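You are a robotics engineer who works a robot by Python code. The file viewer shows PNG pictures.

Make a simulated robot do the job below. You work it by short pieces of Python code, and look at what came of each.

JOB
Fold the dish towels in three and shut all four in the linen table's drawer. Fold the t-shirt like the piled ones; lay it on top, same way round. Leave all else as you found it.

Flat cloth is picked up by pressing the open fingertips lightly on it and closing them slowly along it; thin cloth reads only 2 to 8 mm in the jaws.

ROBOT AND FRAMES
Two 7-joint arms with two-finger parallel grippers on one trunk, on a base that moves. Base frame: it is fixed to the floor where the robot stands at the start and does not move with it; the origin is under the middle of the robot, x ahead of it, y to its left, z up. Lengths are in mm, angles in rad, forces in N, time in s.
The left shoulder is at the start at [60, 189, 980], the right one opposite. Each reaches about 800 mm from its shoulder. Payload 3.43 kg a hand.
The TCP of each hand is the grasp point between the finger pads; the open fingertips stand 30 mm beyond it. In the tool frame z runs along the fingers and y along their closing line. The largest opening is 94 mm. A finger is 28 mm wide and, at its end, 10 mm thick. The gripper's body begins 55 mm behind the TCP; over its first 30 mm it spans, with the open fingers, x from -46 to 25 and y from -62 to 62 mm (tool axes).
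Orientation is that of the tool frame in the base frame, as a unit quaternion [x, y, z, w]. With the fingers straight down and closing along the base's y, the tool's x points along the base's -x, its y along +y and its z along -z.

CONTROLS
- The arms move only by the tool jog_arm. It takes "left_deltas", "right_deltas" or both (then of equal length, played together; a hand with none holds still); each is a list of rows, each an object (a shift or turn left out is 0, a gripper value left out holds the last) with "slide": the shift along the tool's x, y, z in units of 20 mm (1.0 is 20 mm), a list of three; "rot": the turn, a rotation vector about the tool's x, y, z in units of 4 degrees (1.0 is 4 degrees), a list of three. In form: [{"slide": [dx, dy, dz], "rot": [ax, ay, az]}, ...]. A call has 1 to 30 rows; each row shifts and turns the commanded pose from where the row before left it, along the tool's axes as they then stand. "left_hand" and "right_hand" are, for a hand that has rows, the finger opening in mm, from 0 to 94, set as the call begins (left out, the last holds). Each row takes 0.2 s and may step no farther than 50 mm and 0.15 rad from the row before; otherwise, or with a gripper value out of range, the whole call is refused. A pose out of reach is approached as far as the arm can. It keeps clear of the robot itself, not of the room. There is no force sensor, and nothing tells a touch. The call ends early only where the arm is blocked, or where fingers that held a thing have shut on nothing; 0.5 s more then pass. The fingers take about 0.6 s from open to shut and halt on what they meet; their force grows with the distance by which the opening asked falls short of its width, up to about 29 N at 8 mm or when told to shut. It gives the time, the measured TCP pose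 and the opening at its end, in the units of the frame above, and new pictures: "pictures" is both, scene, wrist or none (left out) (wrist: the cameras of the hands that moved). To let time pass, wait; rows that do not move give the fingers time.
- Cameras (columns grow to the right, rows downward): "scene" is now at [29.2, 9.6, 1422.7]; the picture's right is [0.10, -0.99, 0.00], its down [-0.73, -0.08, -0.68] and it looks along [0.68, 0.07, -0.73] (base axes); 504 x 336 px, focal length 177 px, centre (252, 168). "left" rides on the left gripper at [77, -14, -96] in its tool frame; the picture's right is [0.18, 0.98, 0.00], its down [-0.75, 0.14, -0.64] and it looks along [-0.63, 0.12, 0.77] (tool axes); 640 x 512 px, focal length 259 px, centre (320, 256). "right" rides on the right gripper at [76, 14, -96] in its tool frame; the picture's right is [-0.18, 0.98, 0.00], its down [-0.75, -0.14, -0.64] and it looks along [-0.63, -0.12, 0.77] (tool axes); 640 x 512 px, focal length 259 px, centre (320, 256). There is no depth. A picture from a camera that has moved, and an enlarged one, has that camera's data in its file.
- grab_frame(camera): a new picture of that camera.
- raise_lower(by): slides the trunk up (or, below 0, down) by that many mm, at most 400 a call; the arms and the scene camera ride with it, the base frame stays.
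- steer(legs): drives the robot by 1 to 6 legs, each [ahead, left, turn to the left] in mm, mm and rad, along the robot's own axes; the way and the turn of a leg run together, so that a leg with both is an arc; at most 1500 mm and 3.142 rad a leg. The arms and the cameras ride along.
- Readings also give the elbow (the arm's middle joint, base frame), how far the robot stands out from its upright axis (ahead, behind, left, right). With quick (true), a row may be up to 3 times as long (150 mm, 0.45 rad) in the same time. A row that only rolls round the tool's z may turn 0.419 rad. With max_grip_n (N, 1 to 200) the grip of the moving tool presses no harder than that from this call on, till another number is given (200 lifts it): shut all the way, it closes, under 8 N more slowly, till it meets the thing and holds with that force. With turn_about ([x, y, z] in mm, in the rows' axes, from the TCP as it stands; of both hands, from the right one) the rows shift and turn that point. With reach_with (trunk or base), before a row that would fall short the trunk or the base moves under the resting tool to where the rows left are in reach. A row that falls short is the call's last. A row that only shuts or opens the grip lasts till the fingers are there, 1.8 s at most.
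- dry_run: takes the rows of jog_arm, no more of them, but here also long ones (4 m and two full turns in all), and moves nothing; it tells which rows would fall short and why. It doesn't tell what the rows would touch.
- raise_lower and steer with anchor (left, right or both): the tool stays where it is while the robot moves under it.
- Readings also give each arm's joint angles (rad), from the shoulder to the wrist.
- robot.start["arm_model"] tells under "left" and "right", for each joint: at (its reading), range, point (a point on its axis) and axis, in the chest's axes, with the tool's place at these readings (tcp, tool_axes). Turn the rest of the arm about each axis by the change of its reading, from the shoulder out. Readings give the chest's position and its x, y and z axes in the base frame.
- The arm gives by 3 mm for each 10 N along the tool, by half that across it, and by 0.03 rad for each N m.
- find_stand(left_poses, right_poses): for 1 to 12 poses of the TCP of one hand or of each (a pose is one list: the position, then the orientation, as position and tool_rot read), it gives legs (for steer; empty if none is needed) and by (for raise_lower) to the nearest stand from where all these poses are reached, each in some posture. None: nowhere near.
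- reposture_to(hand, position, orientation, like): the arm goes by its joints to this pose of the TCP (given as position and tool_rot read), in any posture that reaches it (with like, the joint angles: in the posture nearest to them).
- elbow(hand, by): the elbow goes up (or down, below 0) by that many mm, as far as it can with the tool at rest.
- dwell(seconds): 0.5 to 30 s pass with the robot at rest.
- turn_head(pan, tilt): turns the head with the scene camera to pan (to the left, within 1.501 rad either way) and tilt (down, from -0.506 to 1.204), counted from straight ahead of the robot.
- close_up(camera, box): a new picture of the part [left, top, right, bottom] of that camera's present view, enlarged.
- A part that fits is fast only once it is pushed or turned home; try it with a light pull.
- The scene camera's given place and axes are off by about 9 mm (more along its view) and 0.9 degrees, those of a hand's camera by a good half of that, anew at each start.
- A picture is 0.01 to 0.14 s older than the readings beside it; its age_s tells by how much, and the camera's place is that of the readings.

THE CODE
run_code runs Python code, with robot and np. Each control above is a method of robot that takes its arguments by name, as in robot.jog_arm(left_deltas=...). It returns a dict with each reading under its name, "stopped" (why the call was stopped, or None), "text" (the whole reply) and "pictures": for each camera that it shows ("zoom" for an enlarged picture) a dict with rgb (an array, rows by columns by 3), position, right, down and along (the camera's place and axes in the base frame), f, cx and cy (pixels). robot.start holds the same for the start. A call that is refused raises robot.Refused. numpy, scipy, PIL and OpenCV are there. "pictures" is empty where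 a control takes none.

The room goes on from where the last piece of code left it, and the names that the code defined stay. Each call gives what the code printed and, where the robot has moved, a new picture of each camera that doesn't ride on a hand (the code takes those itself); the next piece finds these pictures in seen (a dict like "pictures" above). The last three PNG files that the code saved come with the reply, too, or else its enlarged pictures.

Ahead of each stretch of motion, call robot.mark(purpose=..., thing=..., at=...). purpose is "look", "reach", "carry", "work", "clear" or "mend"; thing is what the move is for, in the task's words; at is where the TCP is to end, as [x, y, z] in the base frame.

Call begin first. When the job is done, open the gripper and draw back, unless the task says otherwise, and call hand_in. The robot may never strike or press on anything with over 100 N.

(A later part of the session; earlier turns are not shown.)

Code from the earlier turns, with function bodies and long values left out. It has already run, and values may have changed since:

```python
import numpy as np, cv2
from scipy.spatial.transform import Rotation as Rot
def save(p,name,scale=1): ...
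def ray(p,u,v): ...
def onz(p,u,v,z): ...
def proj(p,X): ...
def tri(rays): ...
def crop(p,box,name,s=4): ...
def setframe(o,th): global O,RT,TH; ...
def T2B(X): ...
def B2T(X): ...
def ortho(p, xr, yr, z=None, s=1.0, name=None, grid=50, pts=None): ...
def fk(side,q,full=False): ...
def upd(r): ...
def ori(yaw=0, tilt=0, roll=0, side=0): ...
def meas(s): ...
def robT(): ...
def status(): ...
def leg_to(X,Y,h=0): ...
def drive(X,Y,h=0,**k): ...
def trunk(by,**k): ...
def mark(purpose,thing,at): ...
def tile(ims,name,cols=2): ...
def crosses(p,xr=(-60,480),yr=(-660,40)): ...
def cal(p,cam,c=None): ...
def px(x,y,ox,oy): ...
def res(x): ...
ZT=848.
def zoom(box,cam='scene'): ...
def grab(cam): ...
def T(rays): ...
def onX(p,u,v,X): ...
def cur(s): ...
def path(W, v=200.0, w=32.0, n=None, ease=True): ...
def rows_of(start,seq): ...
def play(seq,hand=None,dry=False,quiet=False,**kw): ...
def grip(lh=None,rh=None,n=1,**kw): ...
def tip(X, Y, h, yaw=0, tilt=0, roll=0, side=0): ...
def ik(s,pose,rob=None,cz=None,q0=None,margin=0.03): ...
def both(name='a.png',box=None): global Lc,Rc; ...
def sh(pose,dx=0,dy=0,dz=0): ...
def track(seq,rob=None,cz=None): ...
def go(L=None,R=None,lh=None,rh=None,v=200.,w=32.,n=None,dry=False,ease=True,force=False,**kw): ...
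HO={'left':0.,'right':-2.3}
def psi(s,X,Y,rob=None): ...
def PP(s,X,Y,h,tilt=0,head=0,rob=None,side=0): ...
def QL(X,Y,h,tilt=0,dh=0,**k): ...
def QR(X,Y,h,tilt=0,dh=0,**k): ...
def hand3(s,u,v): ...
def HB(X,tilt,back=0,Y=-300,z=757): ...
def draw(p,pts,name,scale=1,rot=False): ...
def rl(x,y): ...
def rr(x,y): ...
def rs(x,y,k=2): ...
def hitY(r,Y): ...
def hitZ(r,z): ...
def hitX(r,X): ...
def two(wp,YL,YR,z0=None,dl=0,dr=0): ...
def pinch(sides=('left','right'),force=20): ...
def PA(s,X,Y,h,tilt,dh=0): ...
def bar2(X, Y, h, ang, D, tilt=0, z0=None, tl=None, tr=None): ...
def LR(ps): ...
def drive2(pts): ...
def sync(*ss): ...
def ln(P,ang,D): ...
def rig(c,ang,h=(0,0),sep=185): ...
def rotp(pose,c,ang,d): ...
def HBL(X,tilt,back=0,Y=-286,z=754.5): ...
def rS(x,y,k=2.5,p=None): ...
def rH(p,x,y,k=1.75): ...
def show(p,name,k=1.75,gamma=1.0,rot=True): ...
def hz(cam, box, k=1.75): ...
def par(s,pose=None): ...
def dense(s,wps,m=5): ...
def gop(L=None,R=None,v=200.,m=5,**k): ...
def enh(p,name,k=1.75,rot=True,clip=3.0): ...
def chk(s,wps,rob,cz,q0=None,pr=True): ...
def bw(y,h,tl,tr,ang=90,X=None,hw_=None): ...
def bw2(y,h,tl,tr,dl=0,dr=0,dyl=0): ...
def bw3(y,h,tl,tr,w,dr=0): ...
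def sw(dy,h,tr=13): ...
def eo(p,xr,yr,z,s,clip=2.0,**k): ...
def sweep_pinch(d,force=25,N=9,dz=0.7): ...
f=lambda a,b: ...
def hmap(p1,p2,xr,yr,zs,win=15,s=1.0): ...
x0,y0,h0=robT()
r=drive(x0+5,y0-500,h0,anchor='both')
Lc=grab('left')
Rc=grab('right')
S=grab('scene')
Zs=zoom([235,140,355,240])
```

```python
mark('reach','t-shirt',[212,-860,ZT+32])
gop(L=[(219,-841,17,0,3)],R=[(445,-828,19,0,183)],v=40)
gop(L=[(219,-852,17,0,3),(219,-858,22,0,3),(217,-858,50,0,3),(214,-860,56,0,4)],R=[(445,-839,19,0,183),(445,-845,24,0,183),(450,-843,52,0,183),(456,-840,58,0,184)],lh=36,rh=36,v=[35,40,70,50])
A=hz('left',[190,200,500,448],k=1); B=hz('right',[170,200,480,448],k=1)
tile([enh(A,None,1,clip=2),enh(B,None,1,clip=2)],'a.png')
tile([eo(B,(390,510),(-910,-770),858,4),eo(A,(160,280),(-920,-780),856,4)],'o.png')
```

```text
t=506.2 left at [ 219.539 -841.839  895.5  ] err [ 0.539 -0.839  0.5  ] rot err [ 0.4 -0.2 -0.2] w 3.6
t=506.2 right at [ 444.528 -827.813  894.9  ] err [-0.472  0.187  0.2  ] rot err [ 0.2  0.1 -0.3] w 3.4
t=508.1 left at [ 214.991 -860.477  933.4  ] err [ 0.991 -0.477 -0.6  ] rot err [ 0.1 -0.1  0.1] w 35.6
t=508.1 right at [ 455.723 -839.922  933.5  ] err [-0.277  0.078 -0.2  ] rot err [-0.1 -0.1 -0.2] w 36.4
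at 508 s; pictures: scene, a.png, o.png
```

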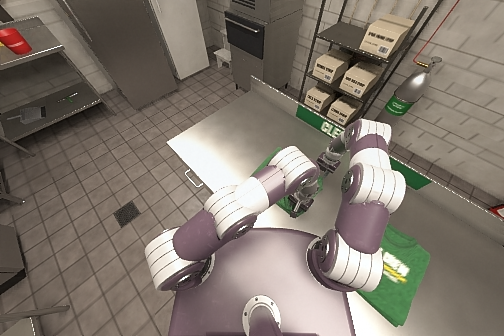

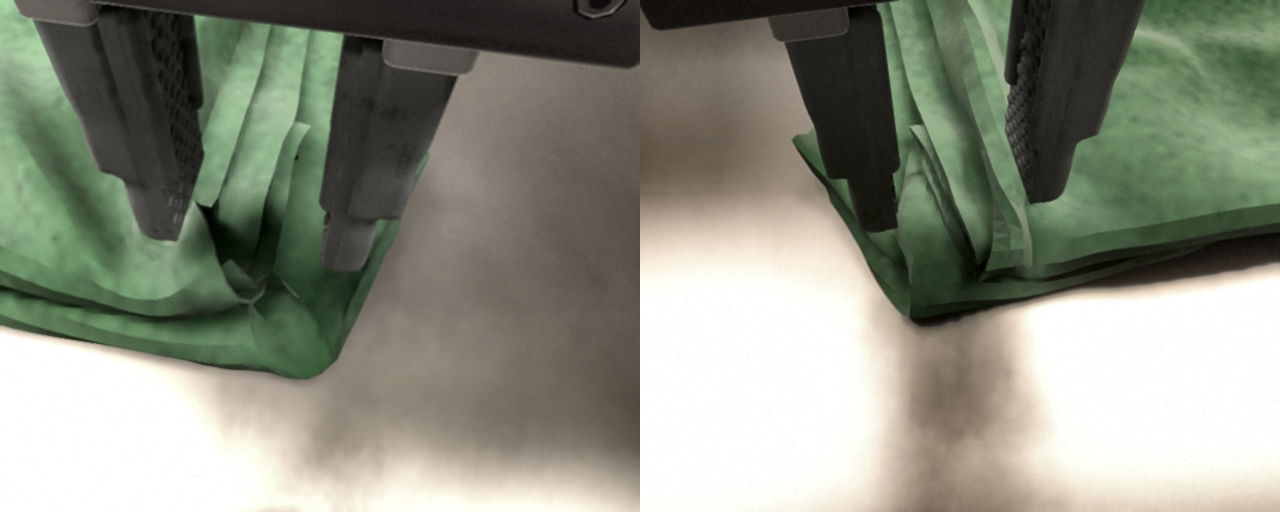

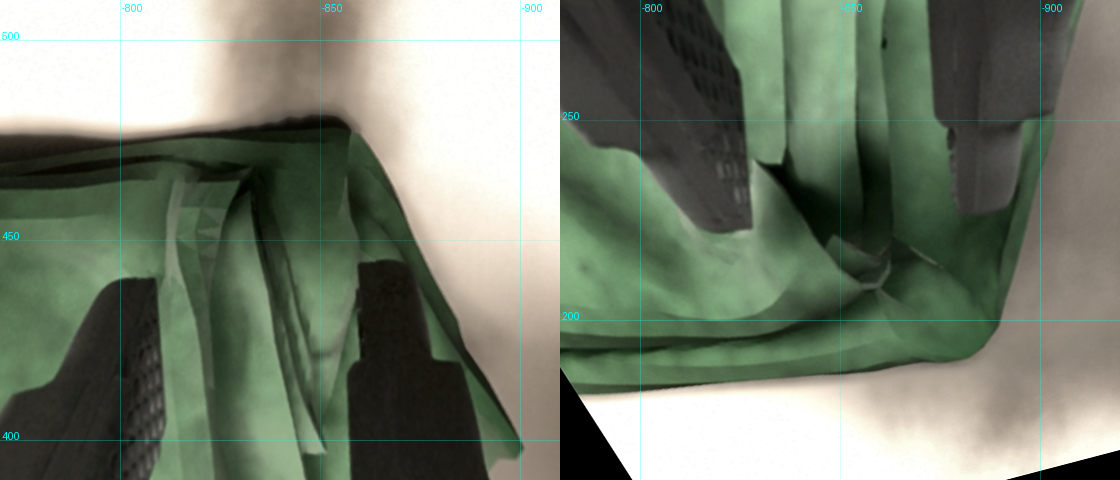

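```python
def lean(s,X,Yp,hp,w,al,head):
    # the inner (+Y) finger's edge at (X,Yp,hp); the hand leant by al about X so that the outer finger is lower
    R=Rot.from_euler('z',head%180 if head%180<90 else head%180-180,degrees=True).as_matrix()
    Rx=R@Rot.from_euler('x',al,degrees=True).as_matrix()@R.T
    M=Rx@ori(0,0,head); yy=Rx@R@np.array([0,1,0])
    return (np.array([X,Yp,ZT+hp+HO[s]])-w/2*yy-30*M[:,2],M)
wL,wR=60,57
Lw=[lean('left',213,-818,45,wL,3,0),lean('left',213,-820,20,wL,4,0),lean('left',213,-836,13,wL,4.5,0),lean('left',213,-841,4,wL,4.5,0)]
Rw=[lean('right',454,-800,47,wR,3,184),lean('right',454,-802,21,wR,4,184),lean('right',455,-819,14,wR,4.5,184),lean('right',455,-825,4,wR,4.5,184)]
print(Lw[-1],Rw[-1])
go(L=Lw,R=Rw,lh=wL,rh=wR,v=[40,60,45,30])
A=hz('left',[170,200,480,448],k=1); B=hz('right',[170,180,480,428],k=1)
tile([enh(A,None,1,clip=2),enh(B,None,1,clip=2)],'a.png')
```

```text
(array([ 213.   , -873.261,  879.554]), array([[-1.   ,  0.   ,  0.   ],
       [ 0.   ,  0.997,  0.078],
       [ 0.   ,  0.078, -0.997]])) (array([ 457.146, -855.691,  877.371]), array([[ 0.998,  0.07 , -0.005],
       [ 0.07 , -0.994,  0.078],
       [-0.   , -0.078, -0.997]]))
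t=510.9 left at [ 214.406 -873.905  883.6  ] err [ 1.406 -0.643  4.046] rot err [ 0.5 -0.3 -0.2] w 60.1
t=510.9 right at [ 457.037 -855.446  880.2  ] err [-0.11   0.245  2.829] rot err [ 0.3 -0.1  0.1] w 56.7
at 511 s; pictures: scene, a.png
```

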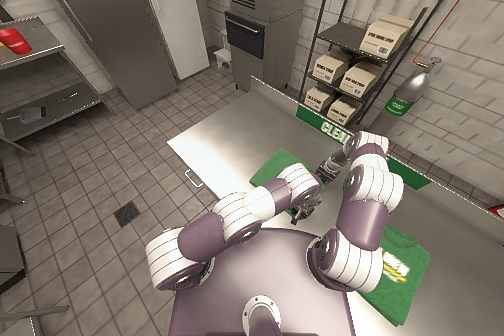

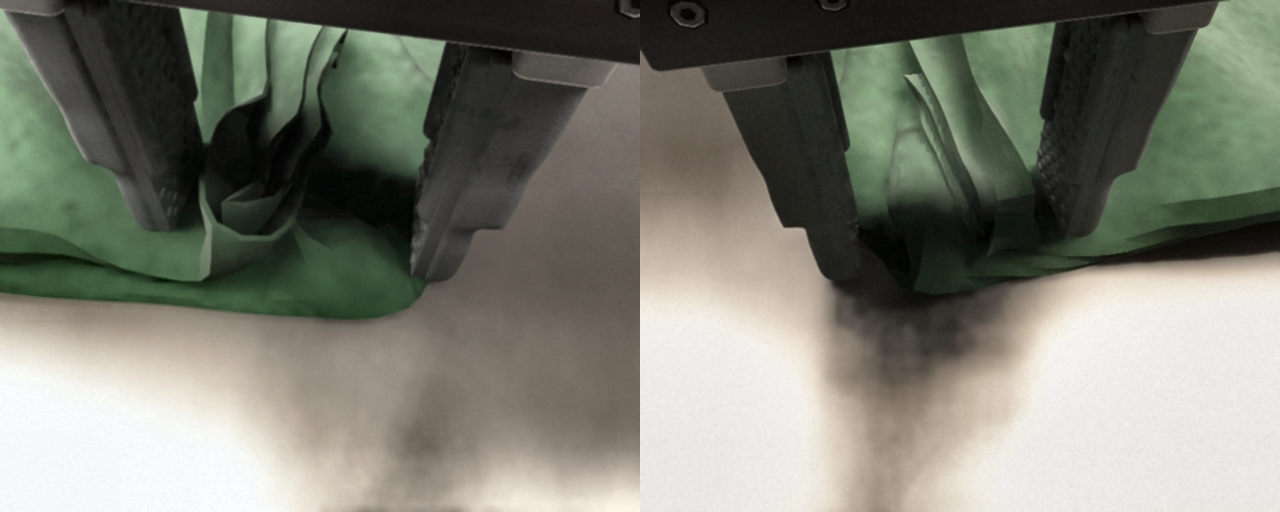

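```python
N=15; seq={'left':[],'right':[]}
for i in range(N):
    for s,X,Yp,w0,hd,gap in(('left',213,-841,60,0,6.2),('right',455,-825,57,184,5.6)):
        w=max(14,w0-3.05*(i+1)); al=min(14,max(4.5,np.degrees(np.arcsin(gap/(w+7)))))
        seq[s].append(lean(s,X,Yp,4.6 if s=='left' else 4,w,al,hd))
print(play(seq,dry=True)['text'])
play(seq,{'left':0,'right':0},max_grip_n=7)
A=hz('left',[200,220,450,420],k=1); B=hz('right',[200,200,450,400],k=1)
I=[enh(A,None,1,clip=2),enh(B,None,1,clip=2)]
grip(lh=0,rh=0,max_grip_n=28)
A=hz('left',[200,220,450,420],k=1); B=hz('right',[200,200,450,400],k=1)
tile(I+[enh(A,None,1,clip=2),enh(B,None,1,clip=2)],'a.png')
```

```text
dry 15 rows: every row is in reach
every row is in reach
t=514.5 left at [ 215.196 -857.564  883.7  ] err [ 2.196 -2.393  3.715] rot err [ 0.1 -0.4 -0.1] w 22.6
t=514.5 right at [ 455.627 -837.815  880.6  ] err [-0.353  1.201  3.485] rot err [-2.6 -0.4 -0.8] w 20.8
t=515.8 left at [ 214.748 -856.901  884.9  ] err [ 1.748 -1.73   4.915] rot err [ 0.5 -0.4  0.1] w 10.7
t=515.8 right at [ 456.369 -836.59   882.8  ] err [0.389 2.426 5.685] rot err [-2.4 -0.4 -1. ] w 9.6
at 516 s; pictures: scene, a.png
```

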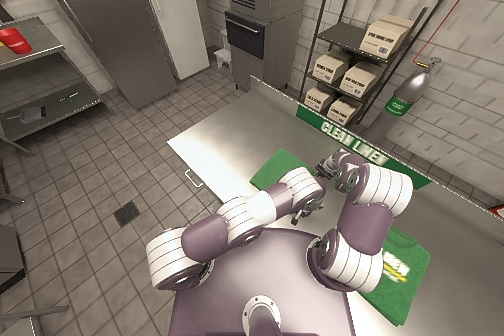

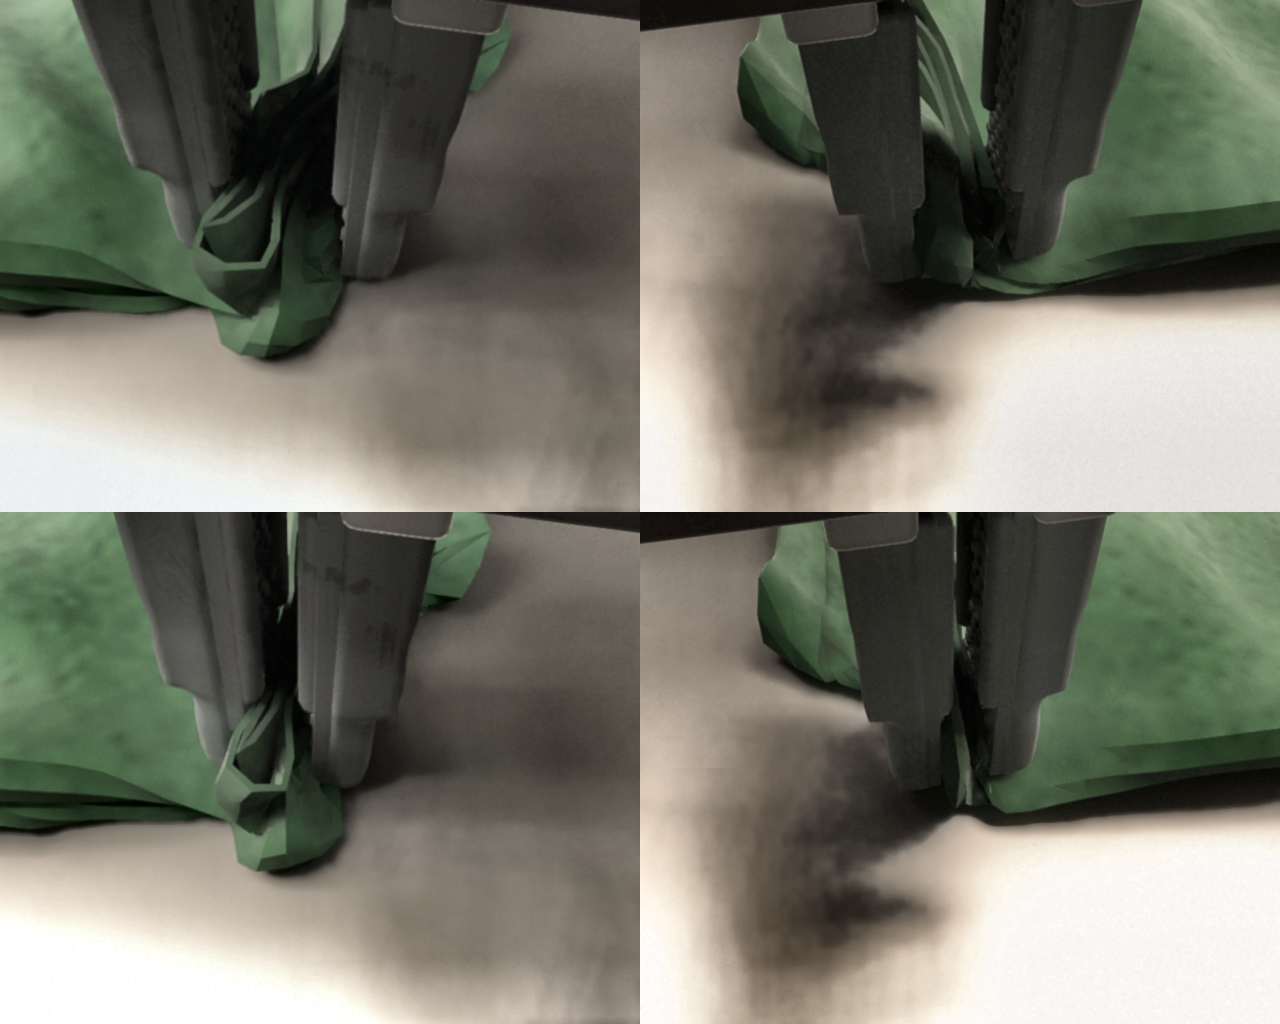

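```python
print(status())
print(par('left'),par('right'))
```

```text
t 515.8 robot [-130.471 -950.196    0.788] chest z 1291.7
  left [ 214.748 -856.901  884.9  ] z-axis [ 0.006  0.251 -0.968] y-axis [-0.004  0.968  0.251] w 10.7 q [-1.082, 1.461, -0.18, 1.478, -0.517, 0.508, 0.766]
  right [ 456.369 -836.59   882.8  ] z-axis [-0.007  0.201 -0.98 ] y-axis [ 0.052 -0.978 -0.201] w 9.6 q [0.405, 0.969, 1.33, 0.058, 0.284, 0.737, -3.018]
None
[ 213.    -847.913    2.876   -2.405    0.008] [ 455.474 -831.776    2.307    5.567  183.902]
at 516 s; pictures: none, as the robot has not moved
```

```python
ps=grab('scene'); pl=grab('left'); pr_=grab('right')
show(ps,'s.png',k=2.0,rot=False)
show(pl,'l.png',k=1.4,rot=False)
show(pr_,'r.png',k=1.4,rot=False)
print(bw(-850,3,0,0)); print(bw(-850,3,0,0,ang=45,X=330,hw_=121)); print(bw(-850,3,0,0,ang=0,X=330,hw_=121))
import dis
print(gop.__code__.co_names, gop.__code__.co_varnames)
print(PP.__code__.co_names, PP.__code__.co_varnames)
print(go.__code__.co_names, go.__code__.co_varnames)
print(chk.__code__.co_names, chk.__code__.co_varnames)
```

```text
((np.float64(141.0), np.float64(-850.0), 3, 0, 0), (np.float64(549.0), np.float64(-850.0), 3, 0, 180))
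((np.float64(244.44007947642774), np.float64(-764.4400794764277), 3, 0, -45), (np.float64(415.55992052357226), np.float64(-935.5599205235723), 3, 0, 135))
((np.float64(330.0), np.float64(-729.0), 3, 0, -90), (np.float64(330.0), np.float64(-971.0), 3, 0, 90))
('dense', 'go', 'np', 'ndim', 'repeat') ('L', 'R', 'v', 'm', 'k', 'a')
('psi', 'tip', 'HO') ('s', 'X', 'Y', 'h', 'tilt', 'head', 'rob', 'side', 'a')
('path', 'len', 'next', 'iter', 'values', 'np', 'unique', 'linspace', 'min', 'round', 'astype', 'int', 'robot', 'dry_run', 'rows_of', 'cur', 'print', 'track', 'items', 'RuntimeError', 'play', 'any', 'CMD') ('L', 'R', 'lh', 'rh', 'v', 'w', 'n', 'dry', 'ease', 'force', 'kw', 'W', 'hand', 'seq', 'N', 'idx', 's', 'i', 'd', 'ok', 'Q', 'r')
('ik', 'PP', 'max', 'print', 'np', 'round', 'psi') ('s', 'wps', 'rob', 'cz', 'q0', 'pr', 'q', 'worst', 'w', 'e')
at 516 s; pictures: s.png, l.png, r.png
```

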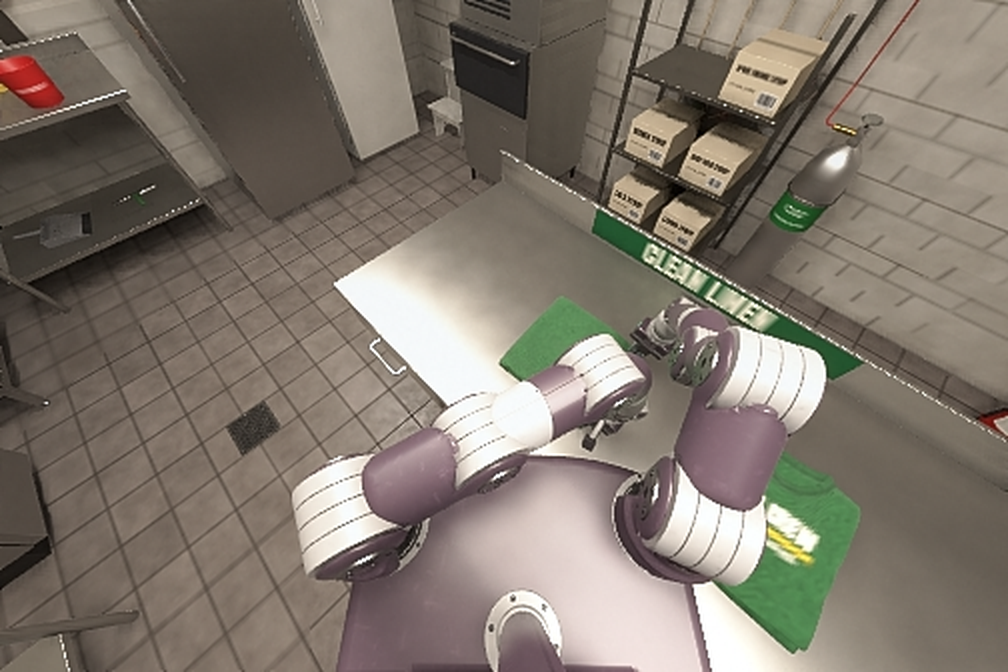

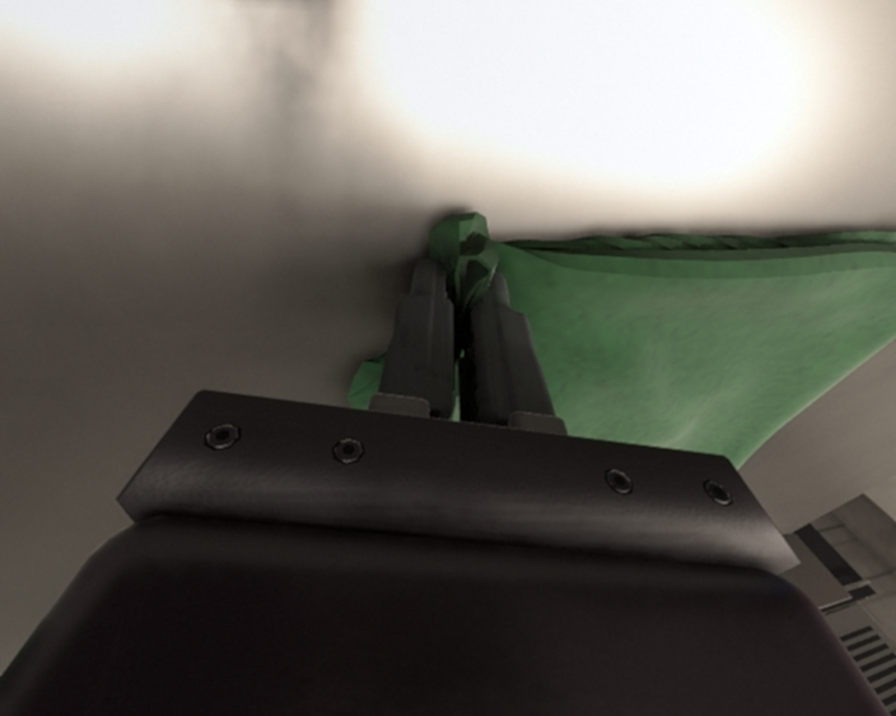

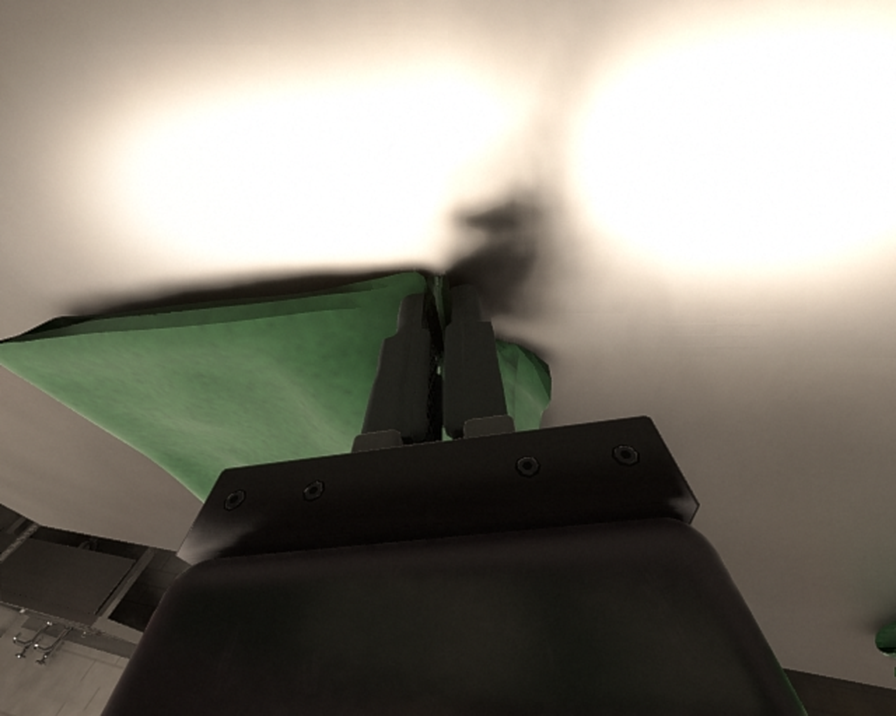

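```python
rob=robT(); print(rob)
cz=1292
L=[(213,-848,3,0,0),(213,-835,60,0,0),(213,-790,170,0,0),(213,-760,290,0,0)]
R=[(455,-832,3,5,184),(455,-819,60,5,184),(455,-774,170,8,184),(455,-744,290,10,184)]
for ang,cx,cy in [(75,310,-750),(60,270,-730),(45,230,-700)]:
    l,r=bw(cy,370,5,5,ang=ang,X=cx,hw_=121); L.append(l); R.append(r)
chk('left',L,rob,cz); chk('right',R,rob,cz)
```

```text
[-130.471 -950.196    0.788]
   left [ 213 -848    3    0    0] psi -10 [-0.96  1.42 -0.16  1.55  0.    0.33  0.17] 0.0
   left [ 213 -835   60    0    0] psi -8 [-0.93  1.26 -0.17  1.68  0.    0.37  0.14] 0.0
   left [ 213 -790  170    0    0] psi -2 [-0.83  0.99 -0.23  1.85  0.    0.52  0.04] 0.0
   left [ 213 -760  290    0    0] psi 2 [-0.76  0.78 -0.32  1.87  0.    0.82 -0.03] 0.0
   left [ 193. -719.  370.    5.  -15.] psi 8 [-0.66  0.58 -0.38  1.96  0.    0.9  -0.39] 0.0
   left [ 165. -670.  370.    5.  -30.] psi 15 [-0.52  0.52 -0.37  2.03  0.    0.86 -0.79] 0.0
   left [ 144. -614.  370.    5.  -45.] psi 24 [-0.38  0.52 -0.37  2.04  0.    0.86 -1.2 ] 0.0
   right [ 455 -832    3    5  184] psi 27 [ 0.32  0.95  1.36  0.06 -0.    0.69 -2.74] 0.0
   right [ 455 -819   60    5  184] psi 28 [ 0.29  0.73  1.45  0.11 -0.    0.77 -2.71] 0.0
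   right [ 455 -774  170    8  184] psi 33 [ 0.21  0.41  1.51  0.16 -0.    0.92 -2.63] 0.0
   right [ 455 -744  290   10  184] psi 36 [ 0.16  0.28  0.99  0.77 -0.    0.93 -2.58] 0.0
   right [ 427. -781.  370.    5.  165.] psi 34 [ 0.19  0.61 -0.21  1.71 -0.    0.93 -2.28] 4.3
   right [ 375. -790.  370.    5.  150.] psi 37 [ 0.14  0.47 -0.19  1.9  -0.    0.87 -1.97] 0.0
   right [ 316. -786.  370.    5.  135.] psi 43 [ 0.03  0.35 -0.17  2.07 -0.    0.81 -1.6 ] 0.0
at 516 s; pictures: none, as the robot has not moved
```

```python
mark('carry','t-shirt',(213,-830,ZT+100))
r=gop(L=[(213,-846,20,-2,0),(213,-832,72,0,0)],R=[(455,-830,20,5.5,184),(455,-816,72,6,184)],v=110)
print(status())
pl=grab('left'); pr_=grab('right')
show(pl,'l.png',k=1.4,rot=False)
show(pr_,'r.png',k=1.4,rot=False)
```

```text
t=518.0 left at [ 214.074 -832.498  949.8  ] err [ 1.074 -0.498 -0.2  ] rot err [ 0.  -0.1 -0. ] w 8.6
t=518.0 right at [ 452.011 -812.985  948.1  ] err [-0.24   4.524 -0.575] rot err [-2.5 -0.1 -0.7] w 8.8
t 518.0 robot [-130.497 -950.335    0.787] chest z 1291.6
  left [ 214.074 -832.498  949.8  ] z-axis [ 0.002  0.001 -1.   ] y-axis [0.001 1.    0.001] w 8.6 q [-0.918, 1.203, -0.133, 1.698, 0.0, 0.37, 0.129]
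  right [ 452.011 -812.985  948.1  ] z-axis [ 0.093  0.006 -0.996] y-axis [ 0.059 -0.998 -0.001] w 8.8 q [0.25, 0.672, 1.288, 0.412, -0.07, 0.686, -2.609]
None
at 518 s; pictures: scene, l.png, r.png
```

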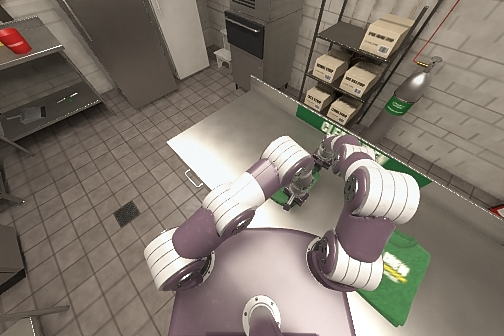

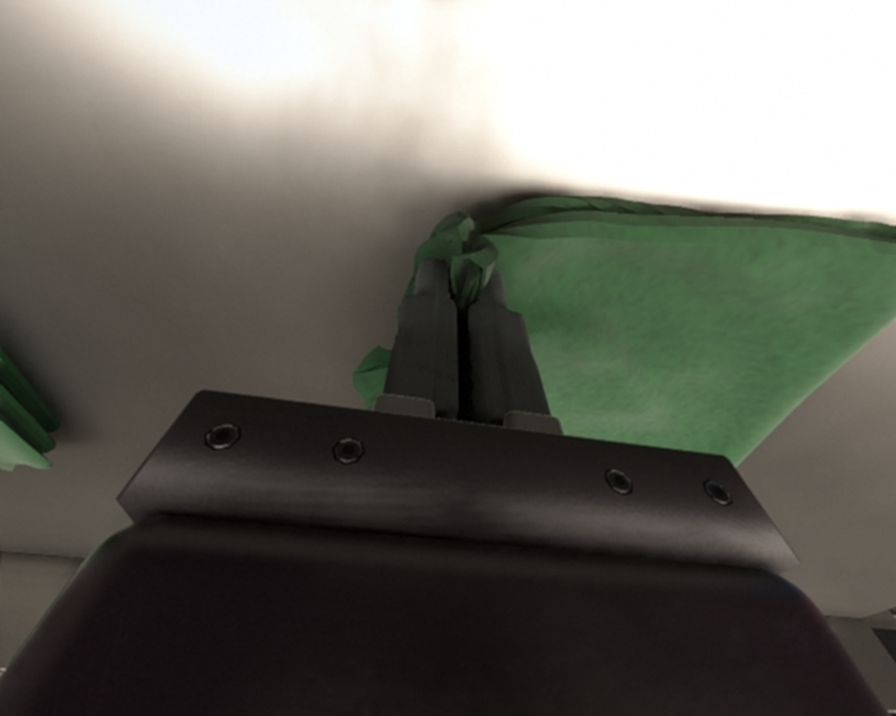

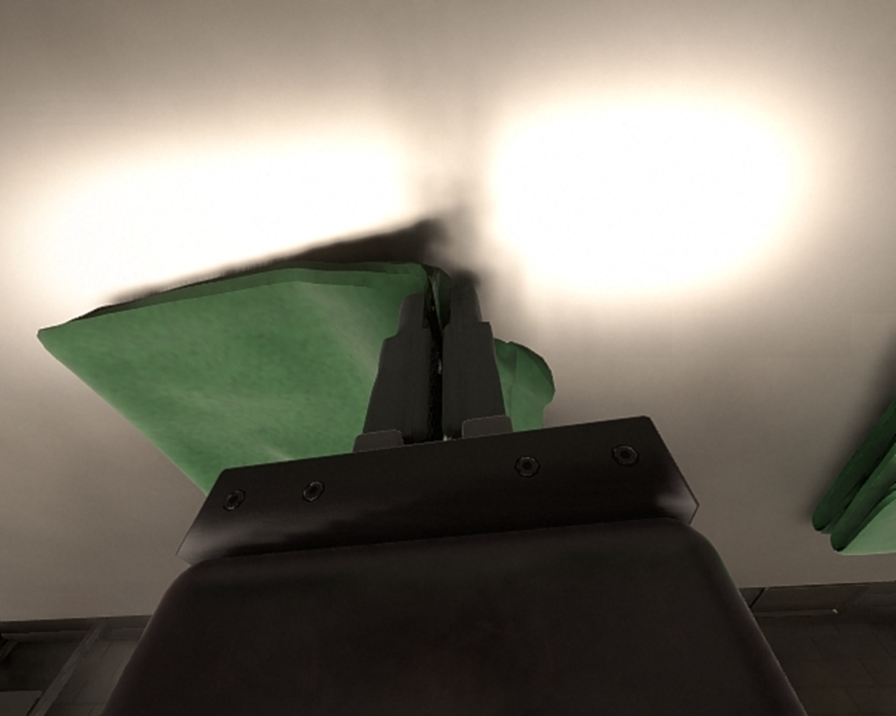

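```python
pairs=[]
for ang,cx,cy,h,t in [(94,332,-782,170,6),(90,322,-745,280,7),(75,290,-715,345,7),(60,245,-690,370,5),(45,195,-655,375,3)]:
    pairs.append(bw(cy,h,max(0,t-4),t,ang=ang,X=cx,hw_=120.5))
Ls=[p[0] for p in pairs]; Rs=[p[1] for p in pairs]
chk('left',Ls,robT(),1292); chk('right',Rs,robT(),1292)
r=gop(L=Ls,R=Rs,v=150,dry=True)
print(r if not isinstance(r,dict) else r.get('text'))
```

```text
left [ 212. -790.  170.    2.    4.] psi -2 [-0.83  0.95 -0.17  1.87  0.    0.46  0.11] 0.0
   left [ 202. -745.  280.    3.    0.] psi 4 [-0.72  0.71 -0.25  1.96  0.    0.68 -0.07] 0.0
   left [ 174. -684.  345.    3.  -15.] psi 13 [-0.56  0.57 -0.3   1.99  0.    0.84 -0.49] 0.0
   left [ 141. -630.  370.    1.  -30.] psi 22 [-0.41  0.46 -0.22  1.95  0.    0.93 -0.9 ] 1.4
   left [ 110. -570.  375.    0.  -45.] psi 32 [-0.23  0.45 -0.22  1.95  0.    0.93 -1.34] 6.5
   right [ 452. -774.  170.    6.  184.] psi 33 [ 0.2   0.44  1.27  0.48 -0.    0.85 -2.63] 0.0
   right [ 442. -745.  280.    7.  180.] psi 37 [ 0.15  0.33  0.89  0.87 -0.    0.93 -2.5 ] 0.0
   right [ 406. -746.  345.    7.  165.] psi 39 [ 0.1   0.28  0.53  1.28 -0.    0.93 -2.19] 0.0
   right [ 349. -750.  370.    5.  150.] psi 44 [ 0.02  0.23  0.34  1.56 -0.    0.93 -1.85] 0.0
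   right [ 280. -740.  375.    3.  135.] psi 52 [-0.12  0.14  0.32  1.7  -0.    0.93 -1.45] 0.0
dry 17 rows: left hand would fall short: row 16 (row 16: joint 6 at its end (1 is at the shoulder); short by 10.0 mm and 0.035 rad; the last pose is in reach with the trunk moved by 50.0 mm; with reach_with the robot looks for a place from which the rows are in reach)
left j5 [0. 0. 0. 0. 0. 0. 0. 0. 0. 0. 0. 0. 0. 0. 0. 0. 0.] 
   j6 [0.4 0.4 0.4 0.5 0.5 0.5 0.6 0.7 0.7 0.8 0.8 0.9 0.9 0.9 1.  1.  1. ] 
   end [-0.234  0.458 -0.216  1.928  0.001  0.96  -1.339  2.773]
right j5 [-0. -0. -0. -0. -0. -0. -0. -0. -0. -0. -0. -0. -0. -0. -0. -0. -0.] 
   j6 [0.7 0.7 0.8 0.8 0.9 0.9 1.  1.  1.  1.  1.  1.  1.  1.  1.  1.  1. ] 
   end [-0.124  0.057  0.48   1.594 -0.     0.96  -1.445  0.   ]
False
at 518 s; pictures: scene
```

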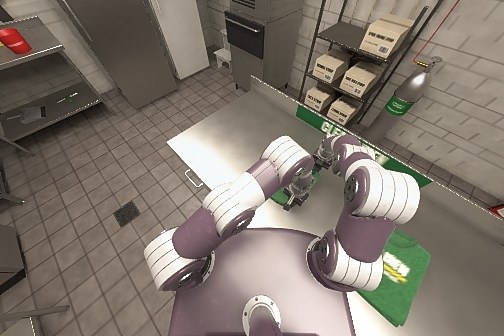

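```python
pairs=[]
for ang,cx,cy,h,tl,tr in [(94,332,-782,170,2,7),(90,322,-745,280,5,10),(75,290,-718,340,9,11),(60,245,-695,362,11,12),(45,190,-662,368,12,12)]:
    pairs.append(bw(cy,h,tl,tr,ang=ang,X=cx,hw_=120.5))
Ls=[p[0] for p in pairs]; Rs=[p[1] for p in pairs]
ok=gop(L=Ls,R=Rs,v=150,dry=True)
print(ok)
if ok is not False:
    mark('carry','t-shirt',(Ls[-1][0],Ls[-1][1],ZT+398))
    r=gop(L=Ls,R=Rs,v=150)
    print(status())
    pl=grab('left'); pr_=grab('right'); ps=grab('scene')
    show(pl,'l.png',k=1.4,rot=False)
    show(pr_,'r.png',k=1.4,rot=False)
    show(ps,'s.png',k=2.0,rot=False)
```

```text
dry 17 rows: every row is in reach
left j5 [0. 0. 0. 0. 0. 0. 0. 0. 0. 0. 0. 0. 0. 0. 0. 0. 0.] 
   j6 [0.4 0.4 0.4 0.5 0.5 0.5 0.6 0.6 0.6 0.7 0.7 0.7 0.7 0.7 0.7 0.7 0.7] 
   end [-0.242  0.371 -0.301  2.211  0.002  0.652 -1.331  0.   ]
right j5 [-0. -0. -0. -0. -0. -0. -0. -0. -0. -0. -0. -0. -0. -0. -0. -0. -0.] 
   j6 [0.7 0.7 0.8 0.8 0.9 0.9 0.9 1.  1.  1.  1.  1.  0.9 0.9 0.9 0.8 0.8] 
   end [-0.123 -0.314  0.939  1.48  -0.001  0.828 -1.446  0.   ]
True
t=522.7 left at [  98.574 -581.436 1245.9  ] err [-0.88  -1.418 -0.043] rot err [ 0.1 -0.   0.2] w 8.3
t=522.7 right at [ 270.744 -731.838 1239.   ] err [-0.627 20.287 -4.351] rot err [-2.8 -0.1 -0.5] w 8.8
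t 522.7 robot [-130.497 -950.335    0.787] chest z 1292.6
  left [  98.574 -581.436 1245.9  ] z-axis [ 0.178  0.109 -0.978] y-axis [0.686 0.699 0.203] w 8.3 q [-0.241, 0.333, -0.239, 2.187, 0.0, 0.649, -1.33]
  right [ 270.744 -731.838 1239.   ] z-axis [ 0.131  0.115 -0.985] y-axis [-0.699 -0.693 -0.174] w 8.8 q [-0.183, -0.044, 0.588, 1.641, -0.061, 0.787, -1.339]
None
at 523 s; pictures: scene, l.png, r.png, s.png
```

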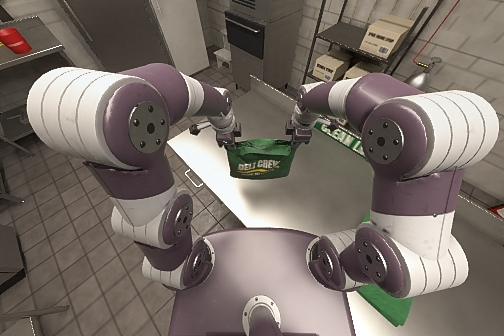

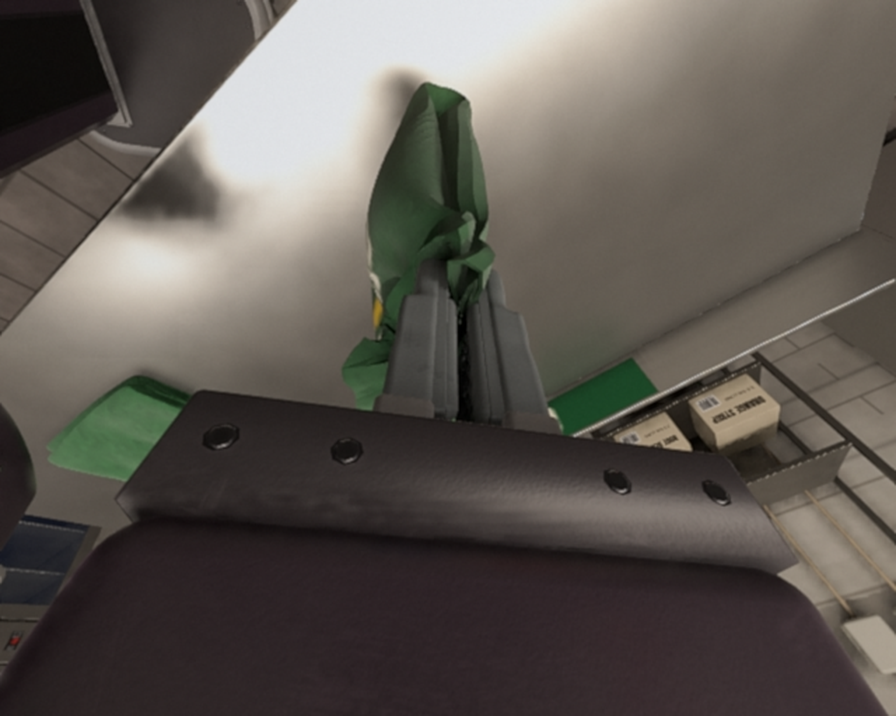

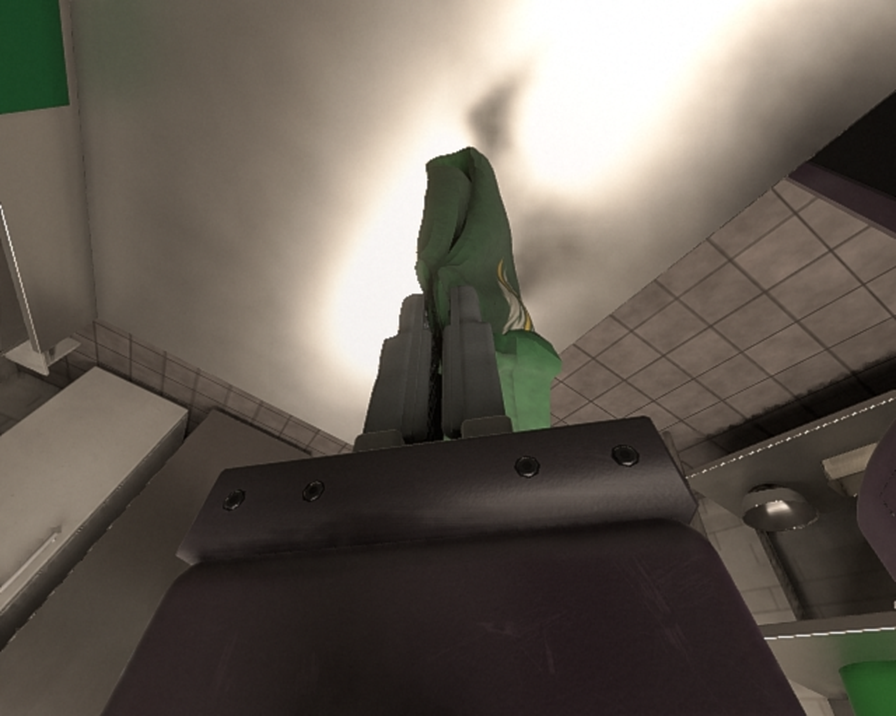

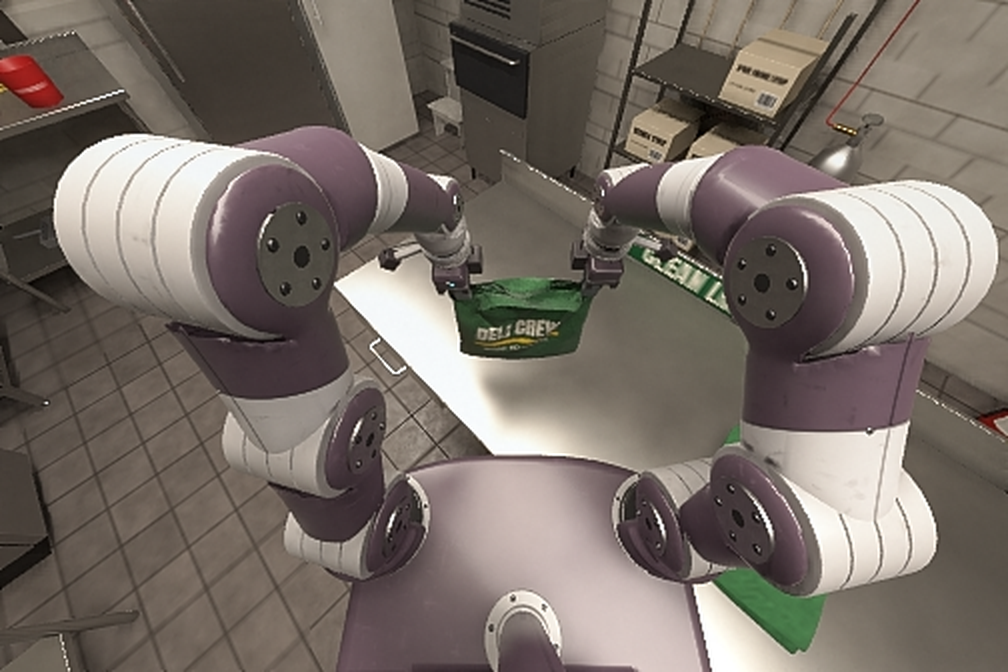

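```python
z=zoom([205,120,315,195]); show(z,'z.png',k=2.0,rot=False)
print(status()); print(par('left'),par('right'))
print(z['rgb'].shape)
```

```text
t 522.7 robot [-130.497 -950.335    0.787] chest z 1292.6
  left [  98.574 -581.436 1245.9  ] z-axis [ 0.178  0.109 -0.978] y-axis [0.686 0.699 0.203] w 8.3 q [-0.241, 0.333, -0.239, 2.187, 0.0, 0.649, -1.33]
  right [ 270.744 -731.838 1239.   ] z-axis [ 0.131  0.115 -0.985] y-axis [-0.699 -0.693 -0.174] w 8.8 q [-0.183, -0.044, 0.588, 1.641, -0.061, 0.787, -1.339]
None
[ 104.794 -576.794  368.      12.     -45.   ] [ 275.206 -747.206  368.      12.     135.   ]
(336, 504, 3)
at 523 s; pictures: z.png
```

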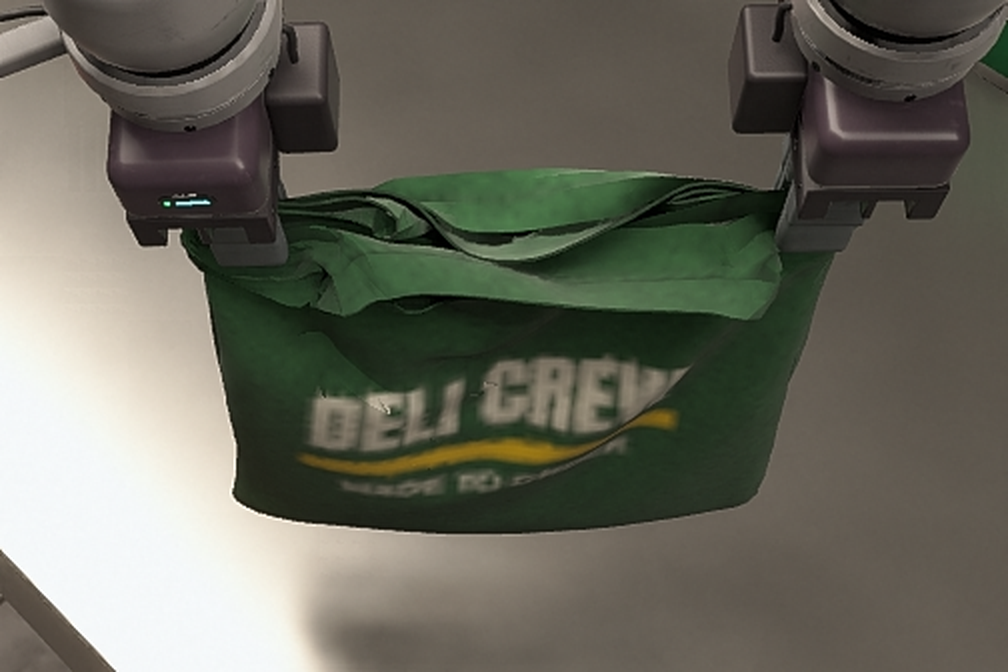

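```python
print({k:v for k,v in z.items() if k!='rgb'})
print({k:v for k,v in pl.items() if k!='rgb'})
```

```text
{'position': array([ 260.37 , -302.793, 1719.934]), 'right': array([ 0.202, -0.979, -0.011]), 'down': array([-0.833, -0.166, -0.529]), 'along': array([ 0.516,  0.116, -0.849]), 'f': 792.2, 'cx': 216.2, 'cy': 215.0, 'age_s': 0.028}
{'position': array([ 588.563,  -75.757, 1332.326]), 'right': array([0.911, 0.37 , 0.183]), 'down': array([ 0.144, -0.7  ,  0.699]), 'along': array([ 0.387, -0.61 , -0.691]), 'f': 258.6, 'cx': 320.0, 'cy': 256.0, 'age_s': 0.033}
at 523 s; pictures: none, as the robot has not moved
```

```python
P=np.array([120.,-590,950])
u=proj(z,P); print(u); u2=proj(pl,P); print(u2)
a=rS(u[0],u[1],k=1,p=z); b=rS(u2[0],u2[1],k=1,p=pl); print(a,b); print(T([a,b]))
print('BL',T([rS(235,497,k=2,p=z), rS(428,84,k=1.4,p=pl)]))
print('BR',T([rS(757,495,k=2,p=z), rS(472,148,k=1.4,p=pr_)]))
print('BR2',T([rS(757,495,k=2,p=z), rS(430,162,k=1.4,p=pr_)]))
print('BL2',T([rS(235,497,k=2,p=z), rS(466,97,k=1.4,p=pl)]))
for s in ['left','right']:
    print(s, meas(s))
```

```text
[ 594.347 1041.473]
[-127.721  272.503]
(array([ 260.37 , -302.793, 1719.934]), array([-0.168, -0.345, -0.924])) (array([ 588.563,  -75.757, 1332.326]), array([-0.59 , -0.648, -0.482]))
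(array([  -78.632, -1241.357,   950.   ]), array([0., 0.]))
BL (array([  92.443, -539.622,  969.313]), array([1.5, 1.5]))
BR (array([ 298.067, -733.495,  961.655]), array([2.6, 2.6]))
BR2 (array([ 323.076, -707.312,  926.439]), array([19.7, 19.7]))
BL2 (array([ 118.426, -514.088,  922.379]), array([13.6, 13.6]))
left (array([  98.574, -581.436, 1245.9  ]), array([[-0.705,  0.686,  0.178],
       [ 0.707,  0.699,  0.109],
       [-0.05 ,  0.203, -0.978]]))
right (array([ 270.744, -731.838, 1239.   ]), array([[ 0.703, -0.699,  0.131],
       [-0.711, -0.693,  0.115],
       [ 0.011, -0.174, -0.985]]))
at 523 s; pictures: none, as the robot has not moved
```

```python
sync('right')
print(par('left'),par('right'))
for rx in [-130,-150]:
  for cz in [1292,1230]:
    print('robot X',rx,'cz',cz)
    rob=np.array([rx,-1262,0.])
    pairs=[bw(-1262,h,t,t,ang=0,X=x,hw_=122) for x,h,t in [(160,300,10),(230,235,5),(330,135,0),(415,55,0),(450,50,0)]]
    chk('left',[p[0] for p in pairs],rob,cz)
```

```text
[ 104.794 -576.794  368.      12.     -45.   ] [ 274.687 -728.384  363.634    9.825  134.884]
robot X -130 cz 1292
   left [  160. -1140.   300.    10.   -90.] psi -16 [-0.28 -0.08  0.21  2.54  0.    0.31 -1.29] 0.0
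   left [  230. -1140.   235.     5.   -90.] psi -13 [-0.22  0.3   0.27  2.23  0.    0.26 -1.35] 0.0
   left [  330. -1140.   135.     0.   -90.] psi -10 [-0.17  0.82  0.21  1.73  0.    0.39 -1.41] 0.0
   left [  415. -1140.    55.     0.   -90.] psi -8 [-0.14  1.25  0.08  1.25  0.    0.57 -1.43] 0.0
   left [  450. -1140.    50.     0.   -90.] psi -7 [-0.13  1.4  -0.    1.03  0.    0.71 -1.44] 0.0
robot X -130 cz 1230
   left [  160. -1140.   300.    10.   -90.] psi -16 [-0.28 -0.16 -0.01  2.54  0.    0.6  -1.29] 0.0
   left [  230. -1140.   235.     5.   -90.] psi -13 [-0.22  0.21  0.07  2.29  0.    0.47 -1.35] 0.0
   left [  330. -1140.   135.     0.   -90.] psi -10 [-0.17  0.72  0.07  1.84  0.    0.51 -1.41] 0.0
   left [  415. -1140.    55.     0.   -90.] psi -8 [-0.14  1.12 -0.    1.4   0.    0.62 -1.43] 0.0
   left [  450. -1140.    50.     0.   -90.] psi -7 [-0.13  1.26 -0.06  1.19  0.    0.76 -1.44] 0.0
robot X -150 cz 1292
   left [  160. -1140.   300.    10.   -90.] psi -15 [-0.26  0.04  0.09  2.54  0.    0.3  -1.31] 0.0
   left [  230. -1140.   235.     5.   -90.] psi -12 [-0.21  0.41  0.13  2.23  0.    0.28 -1.37] 0.0
   left [  330. -1140.   135.     0.   -90.] psi -9 [-0.16  0.92  0.07  1.72  0.    0.44 -1.41] 0.0
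   left [  415. -1140.    55.     0.   -90.] psi -8 [-0.13  1.36 -0.05  1.19  0.    0.64 -1.44] 0.0
   left [  450. -1140.    50.     0.   -90.] psi -7 [-0.12  1.53 -0.12  0.92  0.    0.82 -1.45] 0.0
robot X -150 cz 1230
   left [  160. -1140.   300.    10.   -90.] psi -15 [-0.26 -0.05 -0.1   2.52  0.    0.59 -1.31] 0.0
   left [  230. -1140.   235.     5.   -90.] psi -12 [-0.21  0.32 -0.03  2.28  0.    0.49 -1.37] 0.0
   left [  330. -1140.   135.     0.   -90.] psi -9 [-0.16  0.81 -0.04  1.81  0.    0.56 -1.41] 0.0
   left [  415. -1140.    55.     0.   -90.] psi -8 [-0.13  1.22 -0.1   1.33  0.    0.7  -1.44] 0.0
   left [  450. -1140.    50.     0.   -90.] psi -7 [-0.12  1.37 -0.16  1.09  0.    0.85 -1.45] 0.0
at 523 s; pictures: none, as the robot has not moved
```

```python
mark('carry','t-shirt',(278,-1160,ZT+398))
r=drive(-150,-1258,0)
print(status())
print(par('left'),par('right'))
ps=grab('scene'); show(ps,'s.png',k=2.0,rot=False)
pl=grab('left'); pr_=grab('right')
show(pl,'l.png',k=1.4,rot=False)
show(pr_,'r.png',k=1.4,rot=False)
```

```text
t 526.4 robot [ -148.39  -1263.853     0.013] chest z 1292.4
  left [  273.663 -1158.004  1246.2  ] z-axis [ 0.203 -0.046 -0.978] y-axis [0.979 0.015 0.202] w 8.3 q [-0.241, 0.333, -0.239, 2.187, 0.0, 0.648, -1.328]
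  right [  290.539 -1386.499  1239.   ] z-axis [ 0.181 -0.008 -0.984] y-axis [-0.984  0.002 -0.181] w 8.6 q [-0.182, -0.049, 0.59, 1.646, -0.059, 0.778, -1.335]
None
[  279.748 -1159.379   368.282    12.001   -89.44 ] [  295.96  -1386.748   363.701    10.184    90.031]
at 527 s; pictures: scene, s.png, l.png, r.png
```

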